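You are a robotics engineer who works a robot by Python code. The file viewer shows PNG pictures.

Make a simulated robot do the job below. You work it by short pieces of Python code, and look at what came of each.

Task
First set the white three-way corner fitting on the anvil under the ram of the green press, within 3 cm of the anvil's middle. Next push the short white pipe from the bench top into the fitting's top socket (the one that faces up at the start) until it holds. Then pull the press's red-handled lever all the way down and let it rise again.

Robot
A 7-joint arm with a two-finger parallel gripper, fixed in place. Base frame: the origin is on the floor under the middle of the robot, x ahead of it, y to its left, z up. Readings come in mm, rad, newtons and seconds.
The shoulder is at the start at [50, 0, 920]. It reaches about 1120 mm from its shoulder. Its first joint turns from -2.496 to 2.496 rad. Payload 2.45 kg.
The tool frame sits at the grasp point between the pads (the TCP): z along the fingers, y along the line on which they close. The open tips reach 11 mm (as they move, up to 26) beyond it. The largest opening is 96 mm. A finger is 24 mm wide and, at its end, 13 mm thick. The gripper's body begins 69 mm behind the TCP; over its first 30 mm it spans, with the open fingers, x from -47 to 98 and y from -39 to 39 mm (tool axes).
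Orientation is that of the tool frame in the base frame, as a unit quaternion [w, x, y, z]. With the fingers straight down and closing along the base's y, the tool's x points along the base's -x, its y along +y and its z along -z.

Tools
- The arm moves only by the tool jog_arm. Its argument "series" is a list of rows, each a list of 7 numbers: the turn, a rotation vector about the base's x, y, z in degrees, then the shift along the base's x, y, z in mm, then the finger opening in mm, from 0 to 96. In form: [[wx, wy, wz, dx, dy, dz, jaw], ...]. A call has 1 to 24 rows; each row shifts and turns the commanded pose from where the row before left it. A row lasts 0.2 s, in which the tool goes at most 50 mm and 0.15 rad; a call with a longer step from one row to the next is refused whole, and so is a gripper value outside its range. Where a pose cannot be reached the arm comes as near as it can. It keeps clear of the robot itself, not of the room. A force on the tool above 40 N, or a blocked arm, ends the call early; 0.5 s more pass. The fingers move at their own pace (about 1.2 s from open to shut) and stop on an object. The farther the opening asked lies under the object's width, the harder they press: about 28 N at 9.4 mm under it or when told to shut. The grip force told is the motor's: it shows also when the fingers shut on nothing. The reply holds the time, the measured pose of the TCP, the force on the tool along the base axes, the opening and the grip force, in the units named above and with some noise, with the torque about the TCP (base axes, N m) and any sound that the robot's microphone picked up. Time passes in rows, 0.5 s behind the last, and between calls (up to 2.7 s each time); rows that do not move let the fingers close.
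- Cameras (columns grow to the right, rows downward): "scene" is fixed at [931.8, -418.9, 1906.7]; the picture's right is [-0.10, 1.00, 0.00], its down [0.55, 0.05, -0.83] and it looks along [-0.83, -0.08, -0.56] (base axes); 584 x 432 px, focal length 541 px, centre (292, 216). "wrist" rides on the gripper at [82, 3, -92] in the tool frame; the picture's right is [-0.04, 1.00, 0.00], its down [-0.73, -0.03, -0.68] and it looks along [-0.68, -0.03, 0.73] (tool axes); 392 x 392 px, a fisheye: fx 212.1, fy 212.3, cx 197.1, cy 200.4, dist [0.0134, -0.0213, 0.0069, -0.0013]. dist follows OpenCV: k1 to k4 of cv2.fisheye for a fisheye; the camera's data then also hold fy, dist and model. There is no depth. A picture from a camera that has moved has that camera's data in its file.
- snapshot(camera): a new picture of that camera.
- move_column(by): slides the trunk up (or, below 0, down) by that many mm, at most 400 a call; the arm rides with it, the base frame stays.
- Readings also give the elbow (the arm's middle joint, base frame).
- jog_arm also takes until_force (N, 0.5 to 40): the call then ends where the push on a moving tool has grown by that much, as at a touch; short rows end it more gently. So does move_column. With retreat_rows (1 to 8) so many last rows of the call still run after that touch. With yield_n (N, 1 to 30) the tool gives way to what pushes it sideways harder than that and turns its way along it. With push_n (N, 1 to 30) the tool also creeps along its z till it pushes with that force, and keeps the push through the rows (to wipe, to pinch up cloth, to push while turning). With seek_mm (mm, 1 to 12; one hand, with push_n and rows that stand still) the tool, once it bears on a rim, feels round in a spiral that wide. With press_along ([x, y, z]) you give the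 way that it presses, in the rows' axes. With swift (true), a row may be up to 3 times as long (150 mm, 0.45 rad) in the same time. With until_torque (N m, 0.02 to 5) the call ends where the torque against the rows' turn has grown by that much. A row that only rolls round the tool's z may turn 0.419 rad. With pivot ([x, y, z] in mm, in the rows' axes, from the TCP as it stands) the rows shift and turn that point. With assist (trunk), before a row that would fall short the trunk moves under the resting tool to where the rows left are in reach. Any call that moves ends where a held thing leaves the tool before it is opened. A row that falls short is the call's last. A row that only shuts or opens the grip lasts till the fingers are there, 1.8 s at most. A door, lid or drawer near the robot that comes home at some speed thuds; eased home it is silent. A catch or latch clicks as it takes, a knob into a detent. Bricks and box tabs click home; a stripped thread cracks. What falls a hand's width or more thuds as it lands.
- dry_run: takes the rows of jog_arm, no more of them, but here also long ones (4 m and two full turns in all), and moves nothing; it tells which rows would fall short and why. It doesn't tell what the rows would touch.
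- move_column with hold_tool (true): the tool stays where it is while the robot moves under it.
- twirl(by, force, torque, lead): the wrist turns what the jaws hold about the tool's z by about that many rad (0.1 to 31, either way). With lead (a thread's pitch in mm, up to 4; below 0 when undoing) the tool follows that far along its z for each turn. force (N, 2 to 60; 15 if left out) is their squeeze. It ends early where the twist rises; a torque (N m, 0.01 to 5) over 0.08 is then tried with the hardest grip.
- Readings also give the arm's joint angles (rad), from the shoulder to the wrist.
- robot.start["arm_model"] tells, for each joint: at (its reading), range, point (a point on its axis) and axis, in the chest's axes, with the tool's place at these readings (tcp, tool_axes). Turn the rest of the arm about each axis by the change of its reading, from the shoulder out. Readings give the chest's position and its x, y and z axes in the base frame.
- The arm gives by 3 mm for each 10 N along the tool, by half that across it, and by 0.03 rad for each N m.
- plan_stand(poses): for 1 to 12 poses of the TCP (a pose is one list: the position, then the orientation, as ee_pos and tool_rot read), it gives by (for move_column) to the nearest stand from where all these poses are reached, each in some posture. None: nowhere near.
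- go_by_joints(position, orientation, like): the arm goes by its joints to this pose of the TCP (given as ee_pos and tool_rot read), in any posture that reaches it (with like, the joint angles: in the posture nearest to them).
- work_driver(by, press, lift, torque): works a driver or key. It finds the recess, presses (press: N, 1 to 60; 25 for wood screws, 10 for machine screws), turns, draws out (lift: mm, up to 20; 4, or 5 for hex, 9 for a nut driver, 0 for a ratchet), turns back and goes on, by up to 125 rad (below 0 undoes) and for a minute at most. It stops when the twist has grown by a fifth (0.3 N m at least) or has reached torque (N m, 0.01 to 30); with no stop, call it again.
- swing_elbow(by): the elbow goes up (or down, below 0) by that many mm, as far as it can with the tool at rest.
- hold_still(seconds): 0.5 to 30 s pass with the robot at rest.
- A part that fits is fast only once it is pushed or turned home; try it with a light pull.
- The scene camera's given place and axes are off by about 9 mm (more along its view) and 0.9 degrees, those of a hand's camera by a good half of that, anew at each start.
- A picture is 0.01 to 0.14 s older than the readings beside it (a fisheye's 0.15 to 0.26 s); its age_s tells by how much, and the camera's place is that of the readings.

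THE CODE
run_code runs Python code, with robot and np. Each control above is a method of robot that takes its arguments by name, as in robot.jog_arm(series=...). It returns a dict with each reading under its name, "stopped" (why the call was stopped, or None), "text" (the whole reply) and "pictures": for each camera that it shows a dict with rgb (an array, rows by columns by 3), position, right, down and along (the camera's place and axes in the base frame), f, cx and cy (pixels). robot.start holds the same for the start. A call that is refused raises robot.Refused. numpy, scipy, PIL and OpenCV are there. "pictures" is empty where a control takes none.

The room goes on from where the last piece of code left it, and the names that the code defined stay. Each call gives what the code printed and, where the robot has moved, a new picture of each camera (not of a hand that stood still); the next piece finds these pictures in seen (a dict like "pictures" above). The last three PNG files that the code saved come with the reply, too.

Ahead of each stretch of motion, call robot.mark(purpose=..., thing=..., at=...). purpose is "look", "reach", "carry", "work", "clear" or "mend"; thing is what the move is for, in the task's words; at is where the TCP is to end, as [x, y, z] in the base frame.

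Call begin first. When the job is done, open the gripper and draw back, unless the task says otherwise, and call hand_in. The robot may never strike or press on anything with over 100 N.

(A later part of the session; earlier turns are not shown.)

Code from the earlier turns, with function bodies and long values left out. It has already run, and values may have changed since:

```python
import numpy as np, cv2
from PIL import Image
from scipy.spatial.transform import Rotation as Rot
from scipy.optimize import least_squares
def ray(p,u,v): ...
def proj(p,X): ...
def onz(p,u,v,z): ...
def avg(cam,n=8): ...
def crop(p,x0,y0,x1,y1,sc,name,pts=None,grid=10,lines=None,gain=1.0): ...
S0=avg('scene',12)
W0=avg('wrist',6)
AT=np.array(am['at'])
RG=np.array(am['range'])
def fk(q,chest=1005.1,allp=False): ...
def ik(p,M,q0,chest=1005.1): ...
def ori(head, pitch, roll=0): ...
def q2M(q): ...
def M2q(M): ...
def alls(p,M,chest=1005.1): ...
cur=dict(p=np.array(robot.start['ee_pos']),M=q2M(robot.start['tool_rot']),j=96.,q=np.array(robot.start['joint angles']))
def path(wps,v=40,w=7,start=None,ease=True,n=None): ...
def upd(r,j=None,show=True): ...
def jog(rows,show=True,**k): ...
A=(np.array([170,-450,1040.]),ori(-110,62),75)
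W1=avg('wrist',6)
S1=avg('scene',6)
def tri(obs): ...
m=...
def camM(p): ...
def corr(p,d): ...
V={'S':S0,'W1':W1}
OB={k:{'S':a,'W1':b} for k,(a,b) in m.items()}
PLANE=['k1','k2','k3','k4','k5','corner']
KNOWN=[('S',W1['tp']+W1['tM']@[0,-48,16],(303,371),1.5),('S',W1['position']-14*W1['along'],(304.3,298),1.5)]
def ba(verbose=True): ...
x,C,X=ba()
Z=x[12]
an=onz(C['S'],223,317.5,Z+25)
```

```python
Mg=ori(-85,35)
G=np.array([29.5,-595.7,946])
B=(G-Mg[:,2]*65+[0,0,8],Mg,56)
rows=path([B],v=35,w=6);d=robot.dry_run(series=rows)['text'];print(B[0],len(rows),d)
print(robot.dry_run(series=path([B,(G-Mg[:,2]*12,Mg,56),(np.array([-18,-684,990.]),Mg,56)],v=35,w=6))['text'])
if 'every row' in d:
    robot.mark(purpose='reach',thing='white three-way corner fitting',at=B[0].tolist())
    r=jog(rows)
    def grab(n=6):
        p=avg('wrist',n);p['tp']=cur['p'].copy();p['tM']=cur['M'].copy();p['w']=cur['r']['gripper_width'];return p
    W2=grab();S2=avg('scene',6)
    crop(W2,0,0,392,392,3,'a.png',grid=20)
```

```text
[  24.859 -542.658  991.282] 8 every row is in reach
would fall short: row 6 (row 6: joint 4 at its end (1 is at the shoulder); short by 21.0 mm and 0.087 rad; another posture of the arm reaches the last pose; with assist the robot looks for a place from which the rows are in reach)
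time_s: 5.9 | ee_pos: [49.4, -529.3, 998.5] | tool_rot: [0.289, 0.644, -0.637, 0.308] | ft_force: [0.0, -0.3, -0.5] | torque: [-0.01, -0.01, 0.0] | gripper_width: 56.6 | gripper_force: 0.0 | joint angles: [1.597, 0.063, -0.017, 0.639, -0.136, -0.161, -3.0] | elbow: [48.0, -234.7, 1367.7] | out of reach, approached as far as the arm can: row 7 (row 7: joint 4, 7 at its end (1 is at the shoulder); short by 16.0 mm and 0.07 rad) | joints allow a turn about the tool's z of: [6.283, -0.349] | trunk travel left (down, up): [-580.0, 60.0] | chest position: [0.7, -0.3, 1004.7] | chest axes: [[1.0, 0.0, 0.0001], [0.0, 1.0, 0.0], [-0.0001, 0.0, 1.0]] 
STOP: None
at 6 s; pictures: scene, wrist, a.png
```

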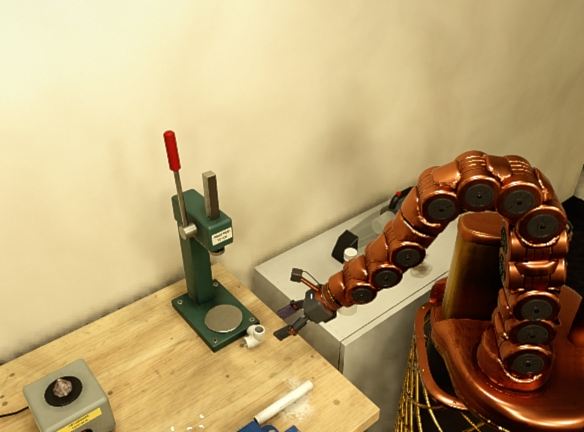

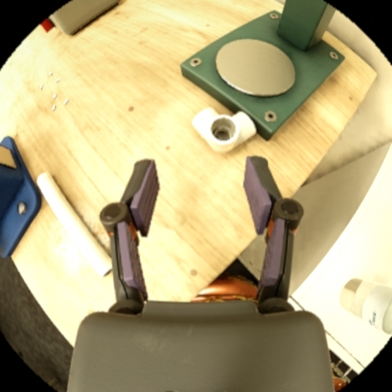

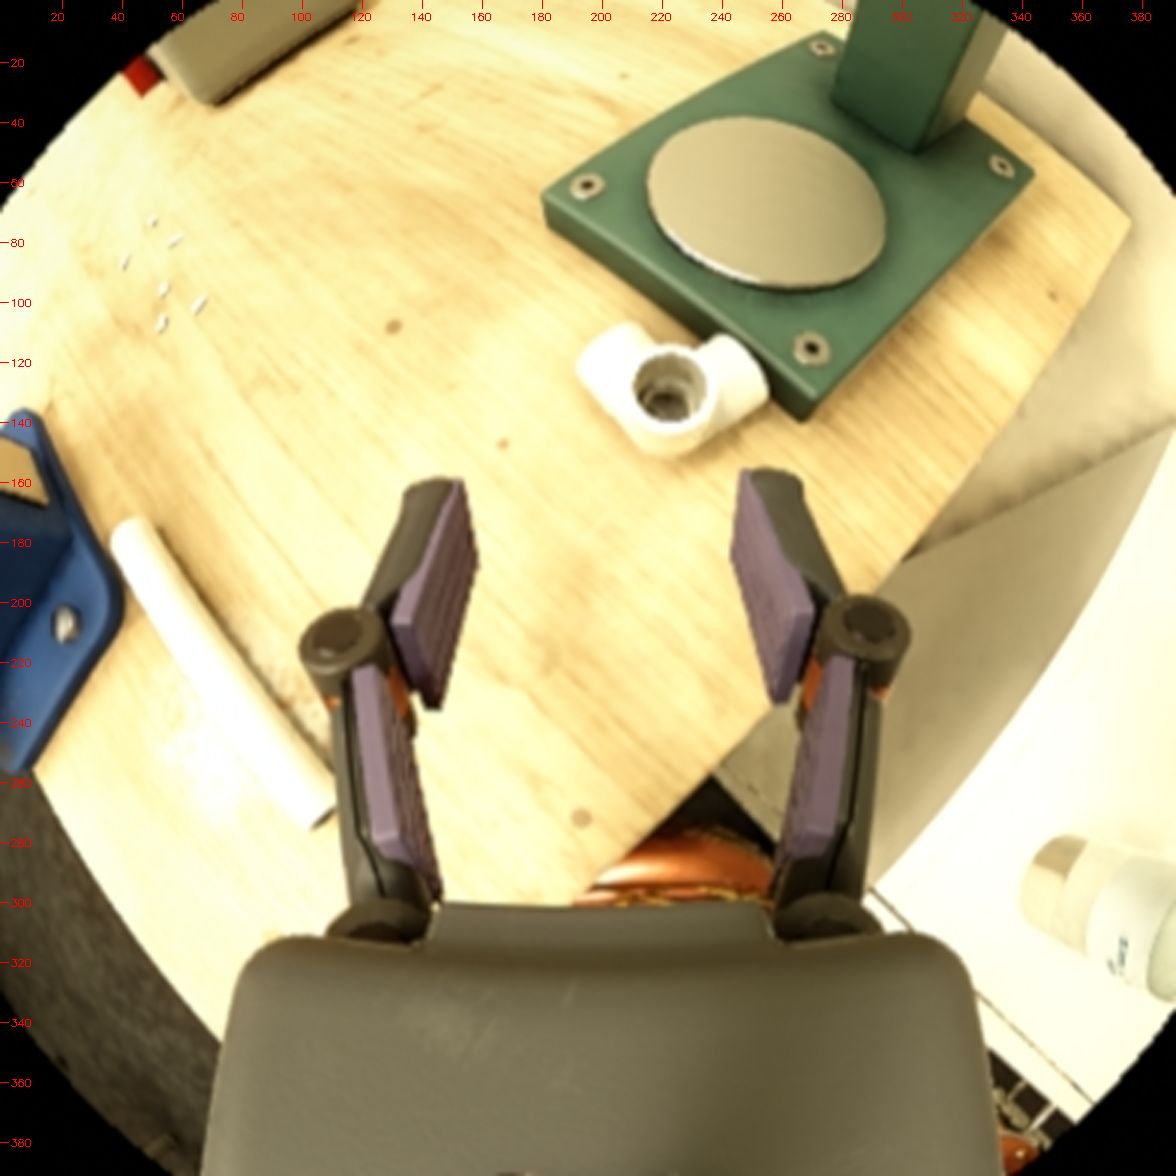

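```python
def dark(p,uv,r=3,ch=None):
    g=p['rgb'].astype(float);g=g.mean(2) if ch is None else g[...,ch]
    u,v=uv
    for _ in range(4):
        yy,xx=np.mgrid[int(round(v))-r-1:int(round(v))+r+2,int(round(u))-r-1:int(round(u))+r+2]
        yy=np.clip(yy,0,g.shape[0]-1);xx=np.clip(xx,0,g.shape[1]-1)
        a=g[yy,xx];d=np.hypot(xx-u,yy-v);bg=np.median(a[(d>r-.7)&(d<r+.7)]);w=np.clip(bg-a,0,None)*(d<=r);w=np.clip(w-.3*w.max(),0,None)
        u,v=(w*xx).sum()/w.sum(),(w*yy).sum()/w.sum()
    return (round(u,2),round(v,2))
V['W2']=W2
OB['k3']['W2']=(193.2,271.6);OB['k4']['W2']=(167.3,147.3);OB['k5']['W2']=(130.7,108.3)
OB['b1']['W2']=(270,115.5)
OB['b2']={'S':(214.5,339.7),'W2':(195.2,61)}
OB['b3']={'S':(179.5,301.3),'W2':(273.3,15.2)}
OB['b4']={'S':(215.2,283.6),'W2':(333.2,54.6)}
OB['k6']={'S':(238.4,286.3),'W2':(350.3,98)}
OB['k7']={'S':(171,338),'W2':(207.3,24.8)}
PLANE+=['k6','k7']
OB['fit']['W2']=(222.7,128.5)
for n in OB:
    if n[0] in 'kb':
        for c in OB[n]:
            r_={'k1':8 if c[0]=='W' else 5,'k3':5 if c[0]=='W' else 3,'k5':4 if c[0]=='W' else 3}.get(n,3 if c[0]=='W' else 2)
            if n in('b3','b4'): r_=2
            new=dark(V[c],OB[n][c],r_);print(n,c,OB[n][c],np.array(new));OB[n][c]=new
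x,C,X=ba()
crop(W2,180,95,270,165,12,'a.png');crop(W1,220,0,300,50,12,'b.png');crop(S2,260,255,350,350,10,'c.png')
```

```text
k1 S (336, 401.8) [336.18 401.96]
k1 W1 (204.3, 207.3) [205.26 207.84]
k2 S (312.4, 377.3) [312.51 377.55]
k2 W1 (233.6, 148.3) [233.89 148.61]
k3 S (311.5, 355.9) [311.73 356.02]
k3 W1 (277.7, 127) [277.89 127.37]
k3 W2 (193.2, 271.6) [193.73 272.32]
k4 S (254.8, 360.8) [254.77 360.98]
k4 W1 (216.3, 40.5) [216.5   40.82]
k4 W2 (167.3, 147.3) [167.28 147.65]
k5 S (227, 375.6) [227.06 375.75]
k5 W1 (164.5, 21.5) [164.72  21.82]
k5 W2 (130.7, 108.3) [130.76 108.48]
b1 S (251.5, 318.8) [251.46 318.93]
b1 W1 (287.5, 3) [287.38   3.02]
b1 W2 (270, 115.5) [270.21 115.58]
b2 S (214.5, 339.7) [214.49 339.51]
b2 W2 (195.2, 61) [195.32  61.24]
b3 S (179.5, 301.3) [179.22 301.06]
b3 W2 (273.3, 15.2) [273.53  15.13]
b4 S (215.2, 283.6) [215.11 280.66]
b4 W2 (333.2, 54.6) [333.62  54.73]
k6 S (238.4, 286.3) [238.49 286.37]
k6 W2 (350.3, 98) [350.46  98.08]
k7 S (171, 338) [171.08 338.11]
k7 W2 (207.3, 24.8) [207.52  24.9 ]
cost 11.243272510785022 
 [ -0.716  -0.439  -0.182  -1.024   1.67   -3.209   0.093   0.039  -0.014  -1.99    0.291   2.859 900.258] 
 [0.225 0.217 0.226 4.338 4.372 6.894 0.213 0.253 0.246 2.019 1.644 2.091 2.632]
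k1 [ 183.8 -402.3  900.3] {'S': [0.0, 0.1], 'W1': [0.0, -0.0]}
k2 [ 123.8 -458.6  900.3] {'S': [-0.0, 0.2], 'W1': [0.2, -0.1]}
k3 [  60.6 -464.6  900.3] {'S': [0.2, 0.1], 'W1': [0.2, 0.1], 'W2': [-0.0, -0.3]}
k4 [  89.2 -597.9  900.3] {'S': [-0.0, 0.0], 'W1': [0.1, -0.1], 'W2': [-0.0, 0.0]}
k5 [ 138.3 -654.4  900.2] {'S': [-0.0, -0.0], 'W1': [0.1, -0.2], 'W2': [-0.1, 0.1]}
corner [ 190.9 -308.8  900.2] {'S': [0.0, -0.1], 'W1': [-0.2, 0.1]}
fit [  31.3 -595.7  948.2] {'S': [0.0, -0.2], 'W1': [-0.4, 0.1], 'W2': [0.1, 0.0]}
b1 [ -21.5 -623.3  926.1] {'S': [-0.1, -0.2], 'W1': [-0.2, 0.1], 'W2': [-0.0, 0.1]}
b2 [  56.3 -700.2  926.8] {'S': [-0.1, -0.1], 'W2': [-0.0, 0.1]}
b3 [ -64.4 -820.7  927. ] {'S': [-0.0, -0.0], 'W2': [-0.0, 0.0]}
b4 [-143.6 -743.1  929.4] {'S': [0.0, 1.5], 'W2': [1.2, -0.5]}
k6 [-166.7 -685.   900.3] {'S': [-0.1, -0.4], 'W2': [-0.4, 0.2]}
k7 [  38.6 -815.7  900.2] {'S': [-0.0, -0.2], 'W2': [-0.2, 0.1]}
[1.116 0.455]
[-1.217  0.911]
at 6 s; pictures: a.png, b.png, c.png
```

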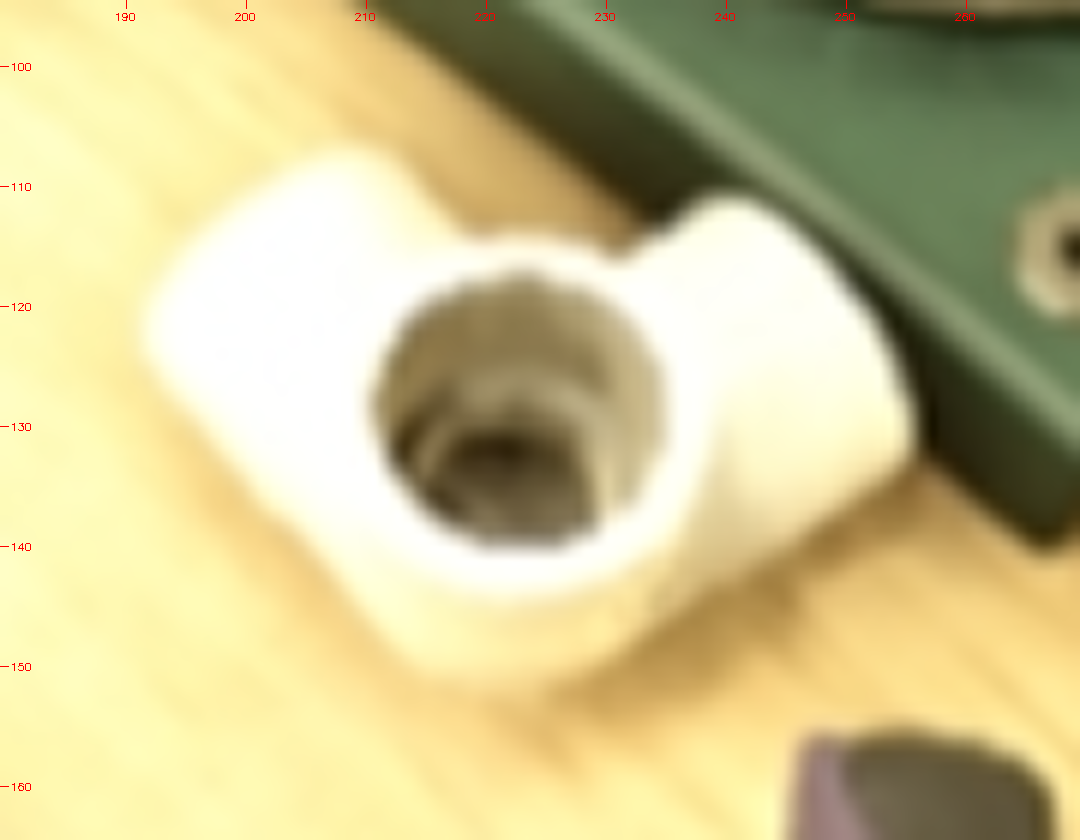

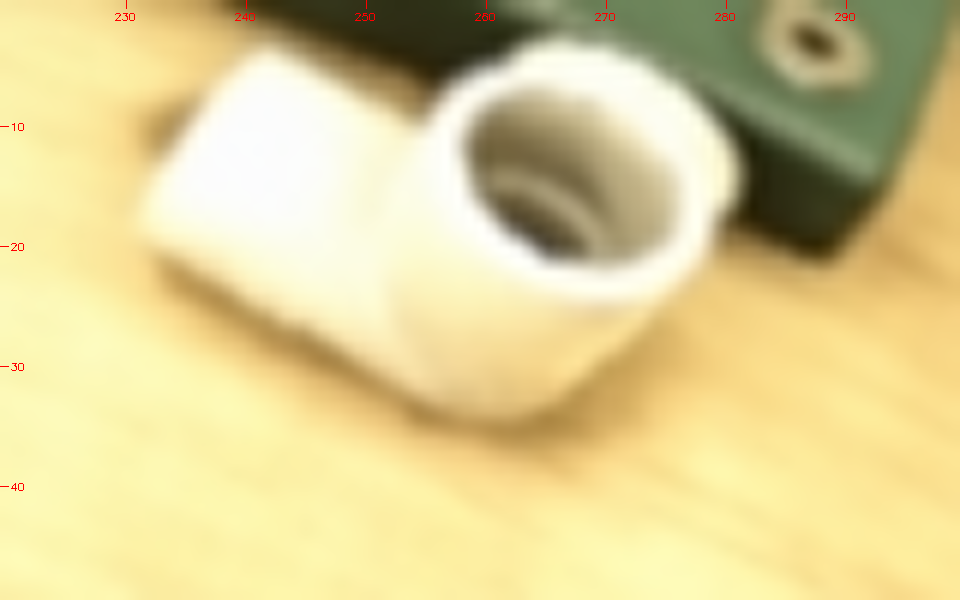

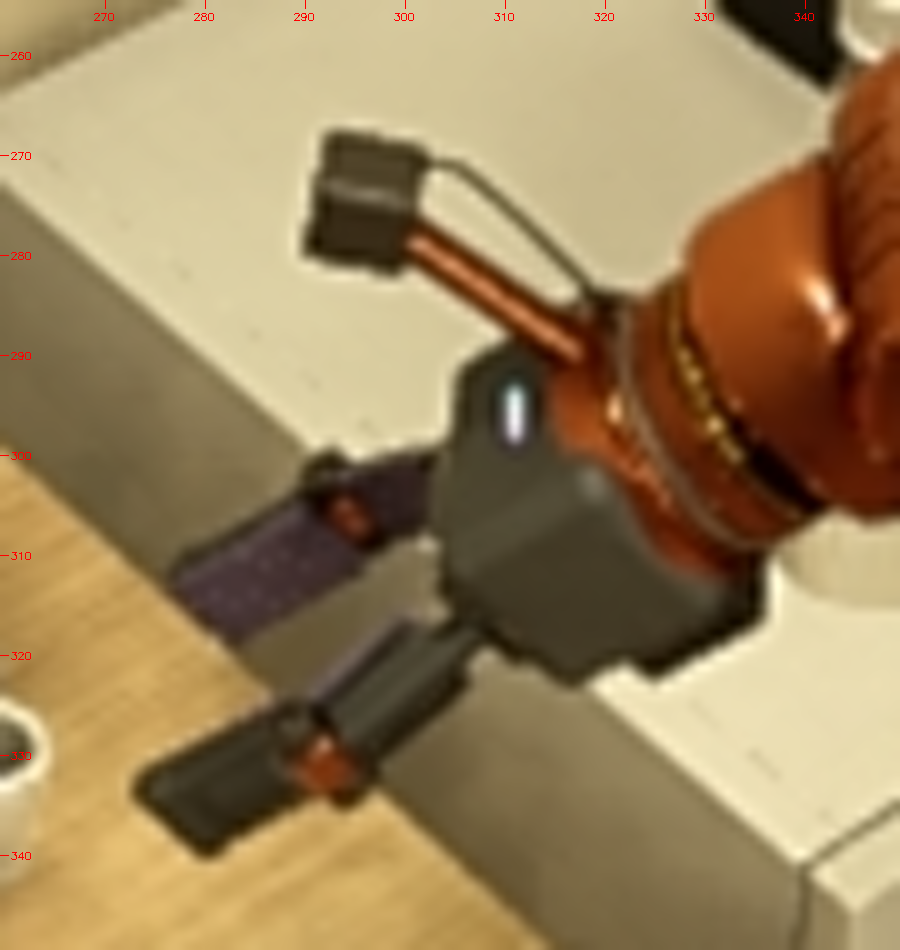

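```python
OB['b4']['S']=(215.2,283.6);OB['fit']['W1']=(267.2,14.1)
def two(p,name,xa,xb):
    crop(p,xa,148,xa+60,258,9,'t1.png',gain=.6);crop(p,xb,148,xb+60,258,9,'t2.png',gain=.6)
    Image.fromarray(np.hstack([np.array(Image.open('t1.png')),np.array(Image.open('t2.png'))])).save(name)
two(W0,'a.png',80,265);two(W1,'b.png',100,245);two(W2,'c.png',115,230)
```

```text
at 6 s; pictures: t1.png, t2.png, c.png
```

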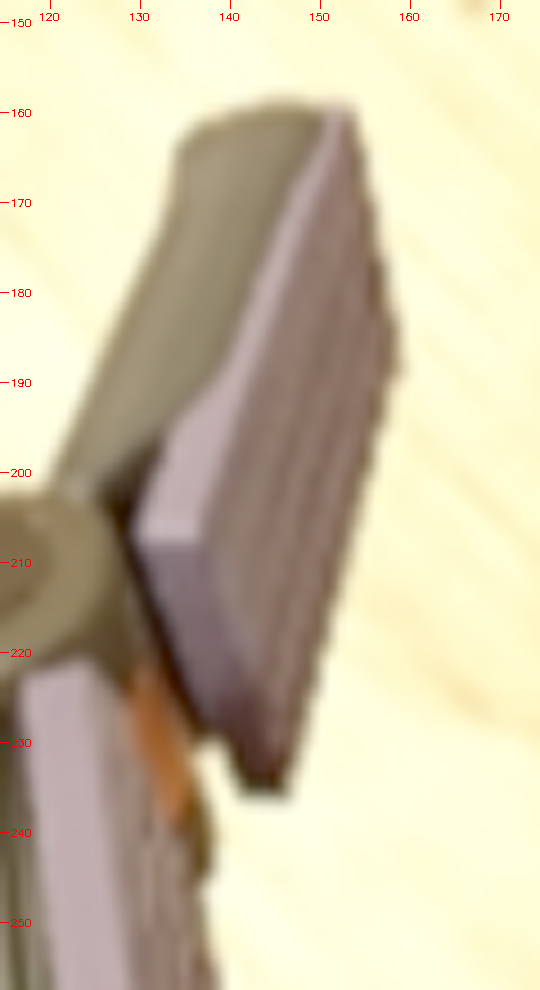

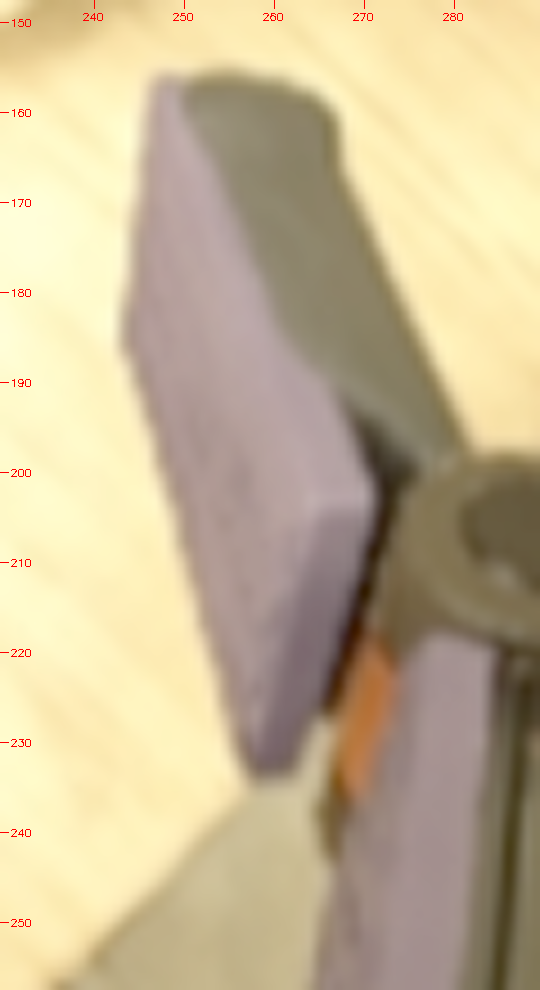

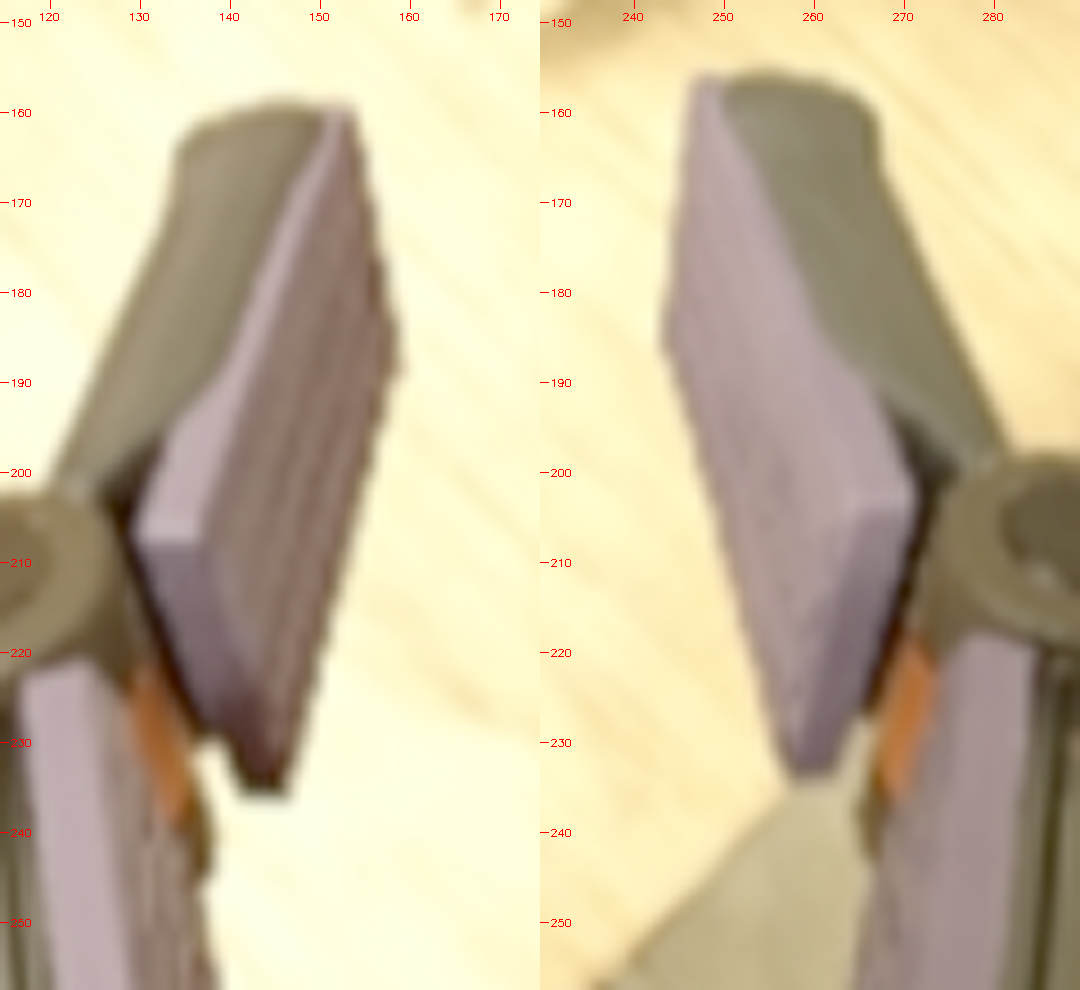

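View /workdir/runs/start0/a.png

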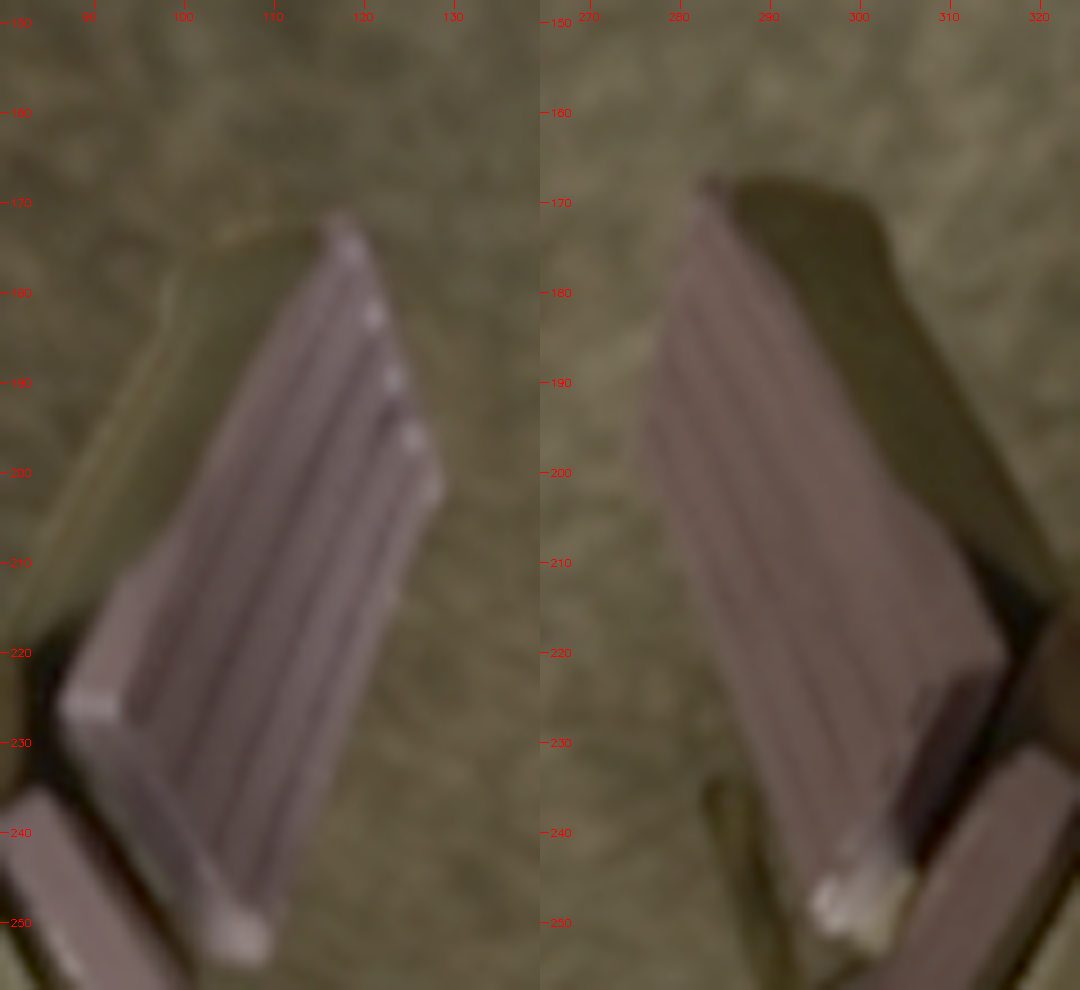

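View /workdir/runs/start0/b.png

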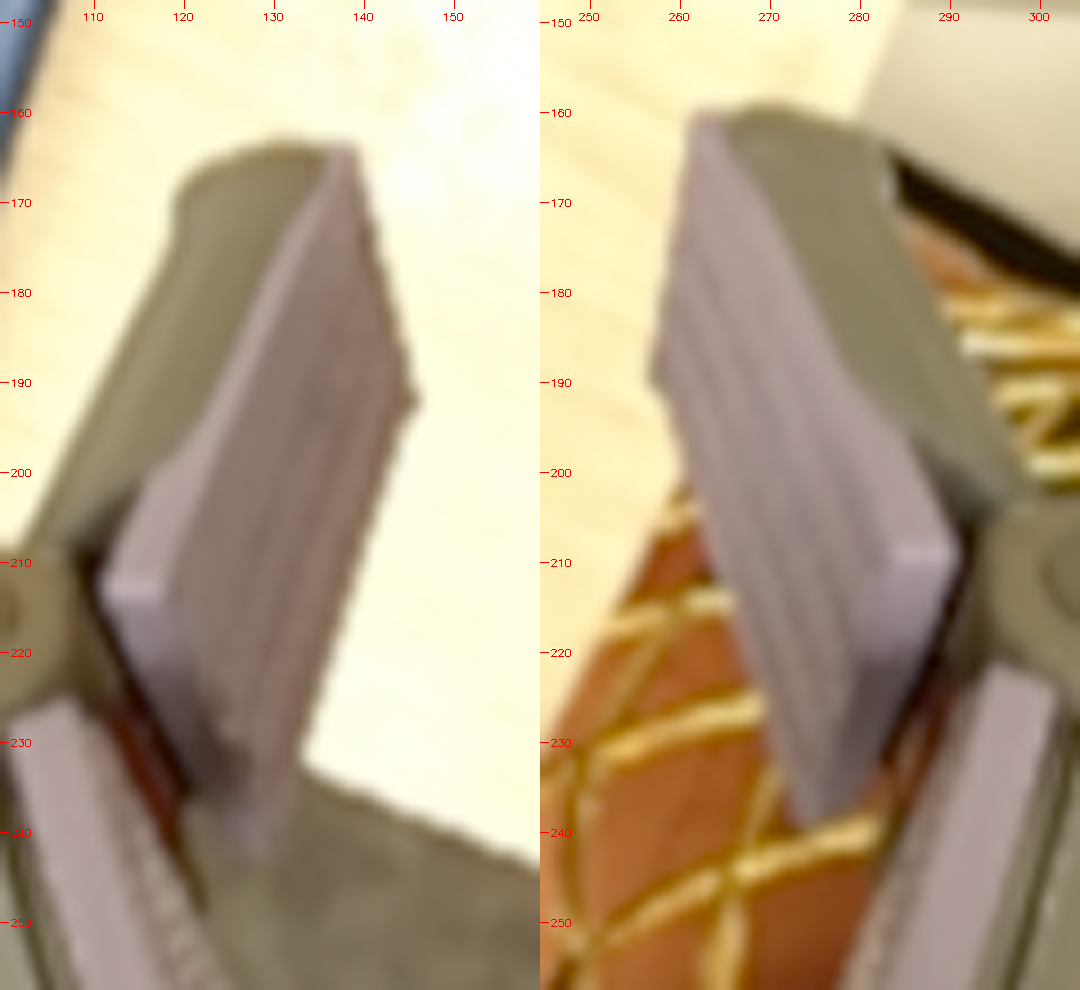

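```python
W0['w']=95.8;W1['w']=74.4
PADS=[(W0,[(119,171),(129,202),(93.3,227),(109.3,254.5),(282.3,167),(274.8,198.5),(308.5,222.5),(295,251)]),
(W1,[(139,163),(146.3,192.5),(117.7,213.5),(129.7,242.5),(261.3,159.7),(256.3,189.5),(283.2,210),(273,239.5)]),
(W2,[(153.5,159),(159.3,188),(136.8,207.5),(146.5,236),(246.6,155.7),(243,185.5),(263.8,204),(257,234)])]
def padpts(w,hw,L,tip): return np.array([[sx*hw,sy*w/2,zz] for sy in(-1,1) for zz in(tip,tip-L) for sx in(1,-1)])
KNOWN+=[('S',W2['position']-14*W2['along'],(296,274.7),1.5)]
def ba(verbose=True):
    names=list(OB);wv=[k for k in V if k[0]=='W']
    X0=[tri([(V[c],uv) for c,uv in OB[n].items()])[0] for n in names]
    def cams(x): return {c:corr(V[c],x[:6]) if c[0]=='S' else corr(V[c],x[6:12]+x[19+6*wv.index(c):25+6*wv.index(c)]) for c in V}
    o=19+6*len(wv)
    def f(x):
        C=cams(x);X=x[o:].reshape(-1,3)
        r=[x[:3]/.6,x[3:6]/[5,5,9],x[6:9]/.35,x[9:12]/[3,3,5],(x[19:o].reshape(-1,6)/[.08,.08,.08,.25,.25,.25]).ravel(),[x[15]/.6,(x[16]-11)/1.]]
        for n,P in zip(names,X):
            for c,uv in OB[n].items(): r.append((proj(C[c],P)[0]-uv)/(.25 if c[0]=='S' else .3))
            if n in PLANE: r.append([(P[2]-x[12])/.2])
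        for c,P,uv,s in KNOWN: r.append((proj(C[c],P)[0]-uv)/s)
        for i,(p,uv) in enumerate(PADS):
            r.append((proj(corr(p,x[6:12]),p['tp']+padpts(p['w']+x[15],x[13],x[14],x[16+i])@p['tM'].T)-uv).ravel()/.7)
        return np.concatenate(r)
    x0=np.r_[np.zeros(12),900,11,38,0,11,18,22,np.zeros(6*len(wv)),np.ravel(X0)]
    r=least_squares(f,x0,loss='soft_l1',f_scale=2);x=r.x;sd=np.sqrt(np.diag(np.linalg.inv(r.jac.T@r.jac)))
    C=cams(x);X=dict(zip(names,x[o:].reshape(-1,3)))
    print('cost',r.cost,'\n',x[:19],'\n',sd[:19])
    if verbose:
        for n in names: print(n,X[n].round(1),{c:(proj(C[c],X[n])[0]-uv).round(1).tolist() for c,uv in OB[n].items()})
    return x,C,X
x,C,X=ba();Z=x[12]
def circ(c,r,ax=(0,0,1),n=48):
    ax=np.array(ax,float);ax/=np.linalg.norm(ax);a=np.cross(ax,[.3,.5,.81]);a/=np.linalg.norm(a);b=np.cross(ax,a);t=np.linspace(0,2*np.pi,n+1)
    return c+r*(np.outer(np.cos(t),a)+np.outer(np.sin(t),b))
from scipy.ndimage import map_coordinates, gaussian_filter
def edges(p,c,r,ax=(0,0,1),span=3,sign=1,ch=None,n=48):
    g=p['rgb'].astype(float);g=g.mean(2) if ch is None else g[...,ch]
    uv=proj(p,circ(c,r,ax,n))[:-1];tg=np.roll(uv,-1,0)-np.roll(uv,1,0);nm=np.c_[tg[:,1],-tg[:,0]];nm/=np.linalg.norm(nm,axis=1)[:,None]
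    if ((uv-uv.mean(0))*nm).sum()<0: nm=-nm
    s=np.linspace(-span,span,20*span+1);out=[]
    for a,b in zip(uv,nm):
        pr=map_coordinates(g,[a[1]+s*b[1],a[0]+s*b[0]],order=3,mode='nearest');gr=sign*gaussian_filter(np.gradient(pr),4);out.append(a+s[gr.argmax()]*b)
    return np.array(out)
def fitcirc(views,c,r,fixz=False,**k):
    c=np.array(c,float);z0=c[2]
    for it in range(3):
        E=[edges(p,c,r,**k) for p in views];D=[np.array([ray(p,*e) for e in e_]) for p,e_ in zip(views,E)]
        def f(y):
            o=[[(y[2]-z0)*(100 if fixz else 0)]]
            for p,d in zip(views,D):
                P=p['position']+d*((y[2]-p['position'][2])/d[:,2])[:,None]
                o.append((np.linalg.norm(P[:,:2]-y[:2],axis=1)-y[3])*p['f']/np.linalg.norm(p['position']-y[:3]))
            return np.concatenate(o)
        s=least_squares(f,np.r_[c,r],loss='cauchy',f_scale=.4);c,r=s.x[:3],s.x[3]
    return c,r,np.median(np.abs(s.fun))
AN,ar,e=fitcirc([C['S'],C['W2']],[-14,-693,930],47,sign=-1,ch=0);print('anvil',AN,ar,e)
FT,fr,e=fitcirc([C['S'],C['W1'],C['W2']],X['fit'],10,sign=1,span=2);print('fit',FT,fr,e)
print('legs',[onz(C['W2'],u,v,Z+14)-FT for u,v in [(191.5,123),(211,107),(217.5,114),(213,150),(239,110.5),(256,132),(231,116),(230,150)]])
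crop(C['W2'],180,25,310,165,8,'a.png',lines=[proj(C['W2'],circ(AN,ar)),proj(C['W2'],circ(FT,fr)),proj(C['W2'],circ(FT,13.5))])
crop(C['W1'],85,90,230,175,8,'b.png',gain=3)
crop(C['W2'],25,160,125,285,8,'c.png',gain=3)
```

```text
cost 87.42383552771355 
 [ -0.628  -0.524  -0.363  -0.661   4.06   -5.982   0.142  -0.205  -0.306  -0.67    0.036   4.591 898.282  11.6    42.856   1.762  10.605  21.044
  22.766] 
 [0.181 0.169 0.138 3.892 3.965 5.572 0.141 0.179 0.105 0.412 0.633 1.107 1.679 0.167 0.468 0.726 0.866 0.939 0.965]
k1 [ 183.3 -402.2  898.3] {'S': [0.0, 0.0], 'W1': [0.0, -0.0]}
k2 [ 123.5 -458.8  898.3] {'S': [-0.0, 0.2], 'W1': [0.1, -0.0]}
k3 [  60.3 -465.1  898.3] {'S': [0.2, 0.2], 'W1': [0.3, 0.0], 'W2': [-0.1, -0.2]}
k4 [  89.5 -598.5  898.3] {'S': [0.0, 0.1], 'W1': [0.0, -0.1], 'W2': [0.0, 0.0]}
k5 [ 138.9 -655.   898.3] {'S': [0.0, 0.0], 'W1': [-0.0, -0.1], 'W2': [0.0, 0.1]}
corner [ 190.  -308.6  898.2] {'S': [-0.1, -0.2], 'W1': [-0.1, 0.2]}
fit [  31.3 -596.7  945.6] {'S': [-0.0, 0.0], 'W1': [0.0, -0.0], 'W2': [-0.0, 0.0]}
b1 [ -21.2 -624.1  924.4] {'S': [0.0, -0.1], 'W1': [-0.2, -0.0], 'W2': [0.0, 0.1]}
b2 [  56.9 -701.1  924.9] {'S': [-0.0, -0.0], 'W2': [-0.0, 0.0]}
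b3 [ -63.4 -822.2  925. ] {'S': [0.0, 0.1], 'W2': [0.1, -0.1]}
b4 [-141.  -744.2  925.3] {'S': [-0.0, -0.1], 'W2': [-0.1, 0.0]}
k6 [-166.2 -686.7  898.3] {'S': [-0.1, -0.1], 'W2': [-0.1, 0.1]}
k7 [  39.8 -816.9  898.3] {'S': [-0.0, -0.1], 'W2': [-0.1, 0.1]}
anvil [ -13.881 -694.799  929.154] 48.085984230782024 0.24465743324277547
fit [  31.047 -596.983  945.011] 10.893674390098921 0.266154368615937
legs [array([ 30.562, -23.738, -32.729]), array([  9.276, -43.681, -32.729]), array([  2.489, -34.435, -32.729]), array([  8.473,   8.016, -32.729]), array([-21.355, -39.263, -32.729]), array([-37.823, -12.955, -32.729]), array([-12.042, -31.946, -32.729]), array([ -8.866,   8.082, -32.729])]
at 6 s; pictures: a.png, b.png, c.png
```

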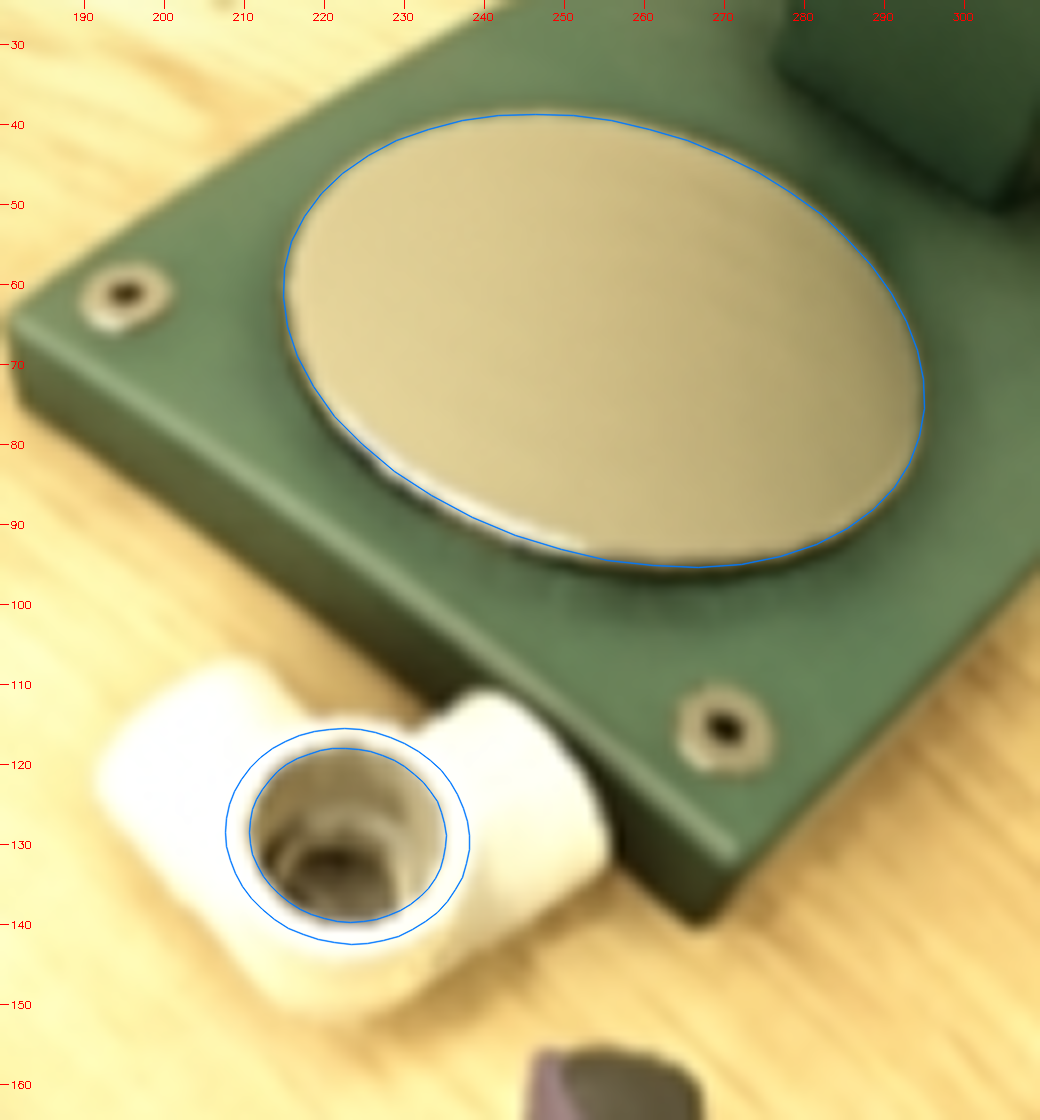

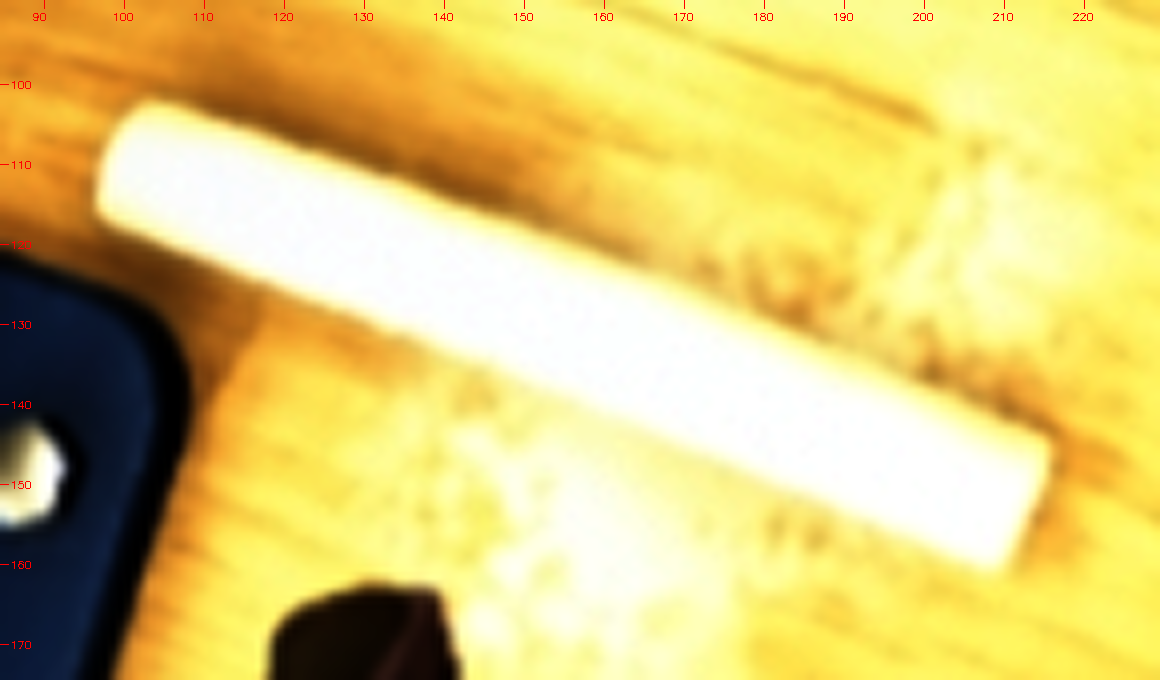

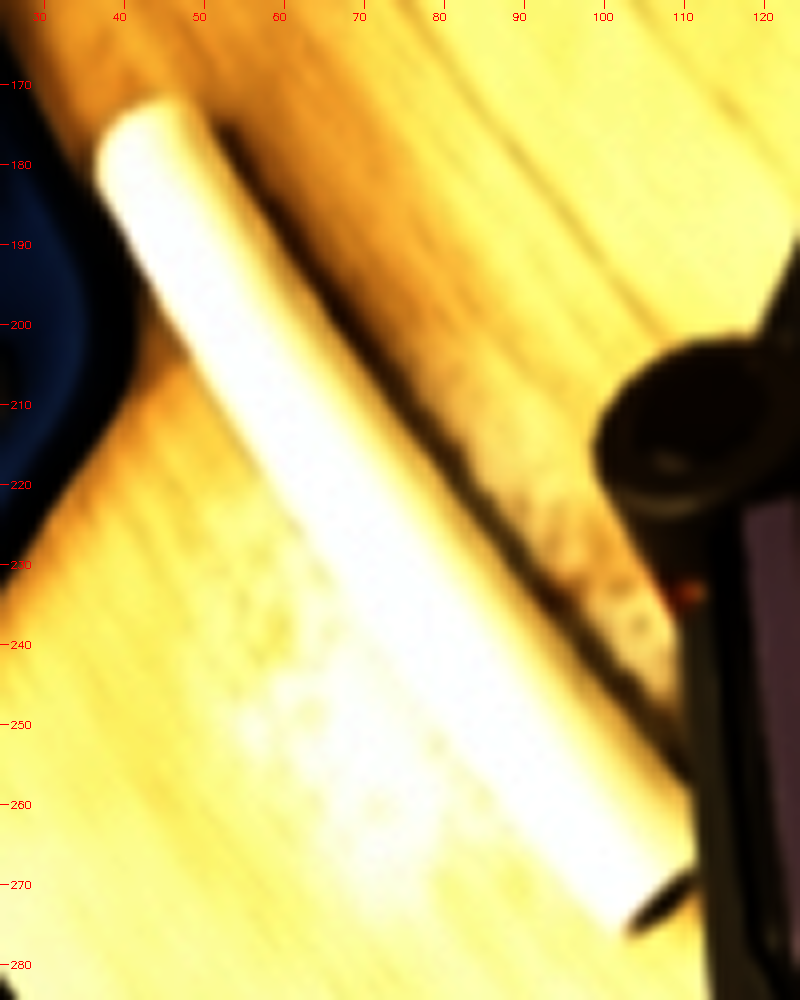

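```python
def Rx(a):c,s=np.cos(a),np.sin(a);return np.array([[1,0,0],[0,c,-s],[0,s,c]])
def Ry(a):c,s=np.cos(a),np.sin(a);return np.array([[c,0,s],[0,1,0],[-s,0,c]])
def Rz(a):c,s=np.cos(a),np.sin(a);return np.array([[c,-s,0],[s,c,0],[0,0,1]])
def fk(q,chest=1005.1,allp=False):
    p=np.array([50,0,chest]);R=Rz(-q[0]);ps=[p];L=69.7
    for Ri,l,n in[(Ry(q[1]),L,3),(Rx(q[2]),L,2),(Ry(q[3]),L,4),(Rz(q[4]),61.9,1),(Ry(q[5]),L,2),(Ry(q[5]),60,1),(Rz(q[6]),151.6,1)]:
        for _ in range(n): R=R@Ri;p=p+R[:,2]*l;ps.append(p)
    return (p,R,np.array(ps)) if allp else (p,R)
for q,p,M in[(AT,W0['tp'],W0['tM']),([1.052,0.035,0.091,0.536,-0.866,0.243,-1.705],W1['tp'],W1['tM']),(cur['q'],cur['p'],cur['M'])]:
    a,B_=fk(q);print(a-p,np.degrees(Rot.from_matrix(B_@M.T).as_rotvec()))
MID=RG.mean(1);HW=(RG[:,1]-RG[:,0])/2
def ik(p,M,q0,chest=1005.1,wl=1.):
    def f(q):
        a,B=fk(q,chest);return np.r_[3*(a-p),900*Rot.from_matrix(B@M.T).as_rotvec(),.5*(q-q0)*[1,3,2,4,1,3,1],wl*((q-MID)/HW)**8,q[2]]
    r=least_squares(f,np.clip(q0,RG[:,0]+1e-3,RG[:,1]-1e-3),bounds=(RG[:,0],RG[:,1]),max_nfev=60);return r.x,np.linalg.norm(r.fun[:6])/3
PA=(onz(C['W1'],104,102,Z+10.7)+onz(C['W1'],96.5,117,Z+10.7))/2;PB=(onz(C['W1'],217,144.7,Z+10.7)+onz(C['W1'],209.5,161,Z+10.7))/2
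print(PA,PB,np.linalg.norm(PA-PB),np.degrees(np.arctan2(*(PA-PB)[1::-1])))
for ch in(1005,1060,900):
  print('chest',ch)
  for h in(-105,-95,-85):
    for pi in(35,45):
        M=ori(h,pi);q,e=ik(FT-12*M[:,2],M,cur['q'],ch);q2,e2=ik(AN+[0,0,46]-12*M[:,2],M,q,ch);print(h,pi,q,round(e,1),q2,round(e2,1))
  print('pipe',*ik((PA+PB)/2+[0,0,16],ori(-45,90),np.array([1.4,.3,0,.5,-2,-.08,-1.3]),ch))
  print('pipe',*ik((PA+PB)/2+[0,0,16],ori(-45,90),np.array([1.4,.2,0,.4,-.3,.2,-2.8]),ch))
  print('pipe rev',*ik((PA+PB)/2+[0,0,16],ori(135,90),np.array([1.4,.2,0,.4,0,.2,0]),ch))
  for h in(-135,-115,-100,-80,-60):
      M=ori(h,0);print('ins',h,*ik(AN+[0,0,120]-16*M[:,2],M,cur['q'],ch))
```

```text
[-0.17   1.25  -0.243] [0.135 0.035 0.054]
[ 1.337 -1.35   1.297] [-0.275 -0.187 -0.086]
[-0.506  0.679  0.65 ] [-0.135 -0.169 -0.303]
[ 256.718 -570.051  908.982] [ 149.577 -463.462  908.982] 151.1299963517234 -44.85208256247622
chest 1005
-105 35 [ 1.487  0.154 -0.299  0.599  0.263 -0.179 -2.571] 0.0 [ 1.771  0.187 -0.324  0.479  0.038 -0.092 -2.496] 0.0
-105 45 [ 1.56   0.143 -0.242  0.557  0.006 -0.079 -2.504] 0.0 [ 1.721  0.197 -0.168  0.438 -0.318  0.01  -2.415] 0.0
-95 35 [ 1.578  0.146 -0.241  0.612 -0.034 -0.231 -2.596] 0.0 [ 1.793  0.187 -0.227  0.492 -0.308 -0.139 -2.48 ] 0.0
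-95 45 [ 1.619  0.139 -0.169  0.567 -0.278 -0.116 -2.537] 0.0 [ 1.677  0.197 -0.016  0.447 -0.688 -0.01  -2.435] 0.0
-85 35 [ 1.696  0.145 -0.204  0.61  -0.33  -0.265 -2.617] 0.0 [ 1.847  0.193 -0.156  0.489 -0.655 -0.169 -2.439] 0.0
-85 45 [ 1.695  0.14  -0.105  0.566 -0.583 -0.138 -2.549] 0.0 [ 1.811  0.199 -0.096  0.441 -1.481 -0.089 -1.705] 0.0
pipe [ 1.619  0.2   -0.337  0.36  -2.516 -0.359 -0.74 ] 0.0005772566640620814
pipe [ 0.674  0.111  0.628  0.376 -1.332  0.405 -3.002] 43.58769864732243
pipe rev [ 1.262  0.216  0.022  0.382 -0.043  0.321 -0.479] 0.00011107232757015066
ins -135 [ 1.586  0.232 -0.534  0.516  1.444 -0.283 -3.002] 68.54831120406713
ins -115 [ 1.581  0.226 -0.44   0.532  1.039 -0.318 -2.914] 0.0016469899617215743
ins -100 [ 1.652  0.212 -0.339  0.58   0.485 -0.417 -2.709] 0.0003701980518388758
ins -80 [ 1.922  0.209 -0.268  0.572 -0.174 -0.499 -2.696] 0.00041563847335119116
ins -60 [ 2.072  0.256 -0.031  0.489 -1.008 -0.459 -2.766] 0.00047027045773608147
chest 1060
-105 35 [ 1.478  0.203 -0.297  0.603  0.353 -0.228 -2.601] 0.0 [ 1.782  0.223 -0.363  0.484  0.182 -0.129 -2.555] 0.0
-105 45 [ 1.555  0.185 -0.266  0.565  0.119 -0.127 -2.539] 0.0 [ 1.772  0.225 -0.249  0.446 -0.165 -0.032 -2.439] 0.0
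-95 35 [ 1.571  0.196 -0.257  0.617  0.067 -0.28  -2.622] 0.0 [ 1.814  0.222 -0.279  0.498 -0.161 -0.178 -2.533] 0.0
-95 45 [ 1.621  0.18  -0.213  0.576 -0.158 -0.168 -2.564] 0.0 [ 1.758  0.226 -0.135  0.457 -0.522 -0.065 -2.43 ] 0.0
-85 35 [ 1.69   0.193 -0.241  0.616 -0.209 -0.315 -2.648] 0.0 [ 1.88   0.226 -0.225  0.494 -0.479 -0.211 -2.511] 0.0
-85 45 [ 1.706  0.18  -0.175  0.575 -0.436 -0.195 -2.581] 0.0 [ 1.767  0.23  -0.042  0.454 -0.963 -0.085 -2.312] 0.0
pipe [ 1.594  0.23  -0.335  0.376 -2.503 -0.311 -0.758] 0.0005935163645351941
pipe [ 0.759  0.164  0.587  0.396 -1.279  0.344 -3.002] 38.237336431397694
pipe rev [ 1.26   0.244  0.025  0.397 -0.052  0.274 -0.473] 9.127820994469755e-05
ins -135 [ 1.54   0.284 -0.446  0.509  1.411 -0.349 -3.002] 63.01597578387892
ins -115 [ 1.56   0.274 -0.389  0.531  1.029 -0.373 -2.918] 0.0014231294947911503
ins -100 [ 1.651  0.26  -0.333  0.577  0.543 -0.458 -2.724] 0.0003596290737199726
ins -80 [ 1.933  0.254 -0.306  0.57  -0.078 -0.535 -2.715] 0.0004729340629820949
ins -60 [ 2.125  0.294 -0.113  0.485 -0.893 -0.497 -2.816] 0.0007756314601428243
chest 900
-105 35 [ 1.53   0.076 -0.275  0.568  0.038 -0.077 -2.501] 0.0 [ 1.732  0.138 -0.207  0.45  -0.267 -0.005 -2.412] 0.0
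-105 45 [ 1.564  0.082 -0.158  0.52  -0.217  0.026 -2.466] 0.0 [ 1.6    0.157 -0.01   0.4   -0.489  0.113 -2.492] 0.0
-95 35 [ 1.605  0.069 -0.176  0.58  -0.267 -0.122 -2.538] 0.0 [ 1.707  0.138 -0.058  0.462 -0.645 -0.035 -2.413] 0.0
-95 45 [ 1.592  0.078 -0.04   0.529 -0.495  0.003 -2.532] 0.0 [ 1.484  0.148  0.189  0.399 -0.769  0.117 -2.645] 0.0
-85 35 [ 1.703  0.071 -0.086  0.578 -0.608 -0.146 -2.544] 0.0 [ 1.709  0.143  0.062  0.455 -1.362 -0.054 -2.035] 0.0
-85 45 [ 1.612  0.078  0.11   0.527 -0.826  0.012 -2.594] 0.0 [ 1.278  0.125  0.44   0.361 -1.     0.167 -2.935] 0.0
pipe [ 1.704  0.159 -0.34   0.303 -2.536 -0.461 -0.692] 0.0036875230447921147
pipe [ 0.508  0.032  0.628  0.33  -1.345  0.499 -3.002] 56.41467325620341
pipe rev [ 1.267  0.18   0.013  0.333 -0.024  0.423 -0.488] 0.00019229727697772254
ins -135 [ 1.682  0.137 -0.628  0.507  1.387 -0.173 -3.002] 79.31917484001231
ins -115 [ 1.663  0.142 -0.514  0.509  1.029 -0.211 -2.94 ] 0.0028321071989846004
ins -100 [ 1.691  0.13  -0.343  0.561  0.349 -0.326 -2.685] 0.00035446819269177224
ins -80 [ 1.92   0.136 -0.185  0.553 -0.371 -0.409 -2.651] 0.00027332574785920554
ins -60 [ 1.923  0.193  0.181  0.467 -1.326 -0.351 -2.621] 0.009886715942812973
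at 6 s; pictures: none, as the robot has not moved
```

```python
for h in(-85,-78,-72):
    Mg=ori(h,42);fw=np.array([np.cos(np.radians(h)),np.sin(np.radians(h)),0])
    corner=np.r_[FT[:2],930.3]+.8*fw
    Pg=corner-Mg@[-11.6,0,25.5]
    wp=[(Pg-22*Mg[:,2]+[0,0,5],Mg,50),(Pg,Mg,46)]
    rows=path(wp,v=20,w=4);print(h,Pg,len(rows),robot.dry_run(series=rows)['text'])
    D=np.r_[AN[:2]-FT[:2],31]
    print('  ',robot.dry_run(series=rows+path([(Pg+[0,0,40],Mg,46),(Pg+D+[0,0,14],Mg,46),(Pg+D,Mg,46)],v=25,start=wp[-1]))['text'])
```

```text
-85 [  30.141 -586.635  955.983] 5 every row is in reach
   every row is in reach
-78 [  28.887 -586.822  955.983] 6 every row is in reach
   every row is in reach
-72 [  27.836 -587.104  955.983] 7 every row is in reach
   every row is in reach
at 6 s; pictures: scene, wrist
```

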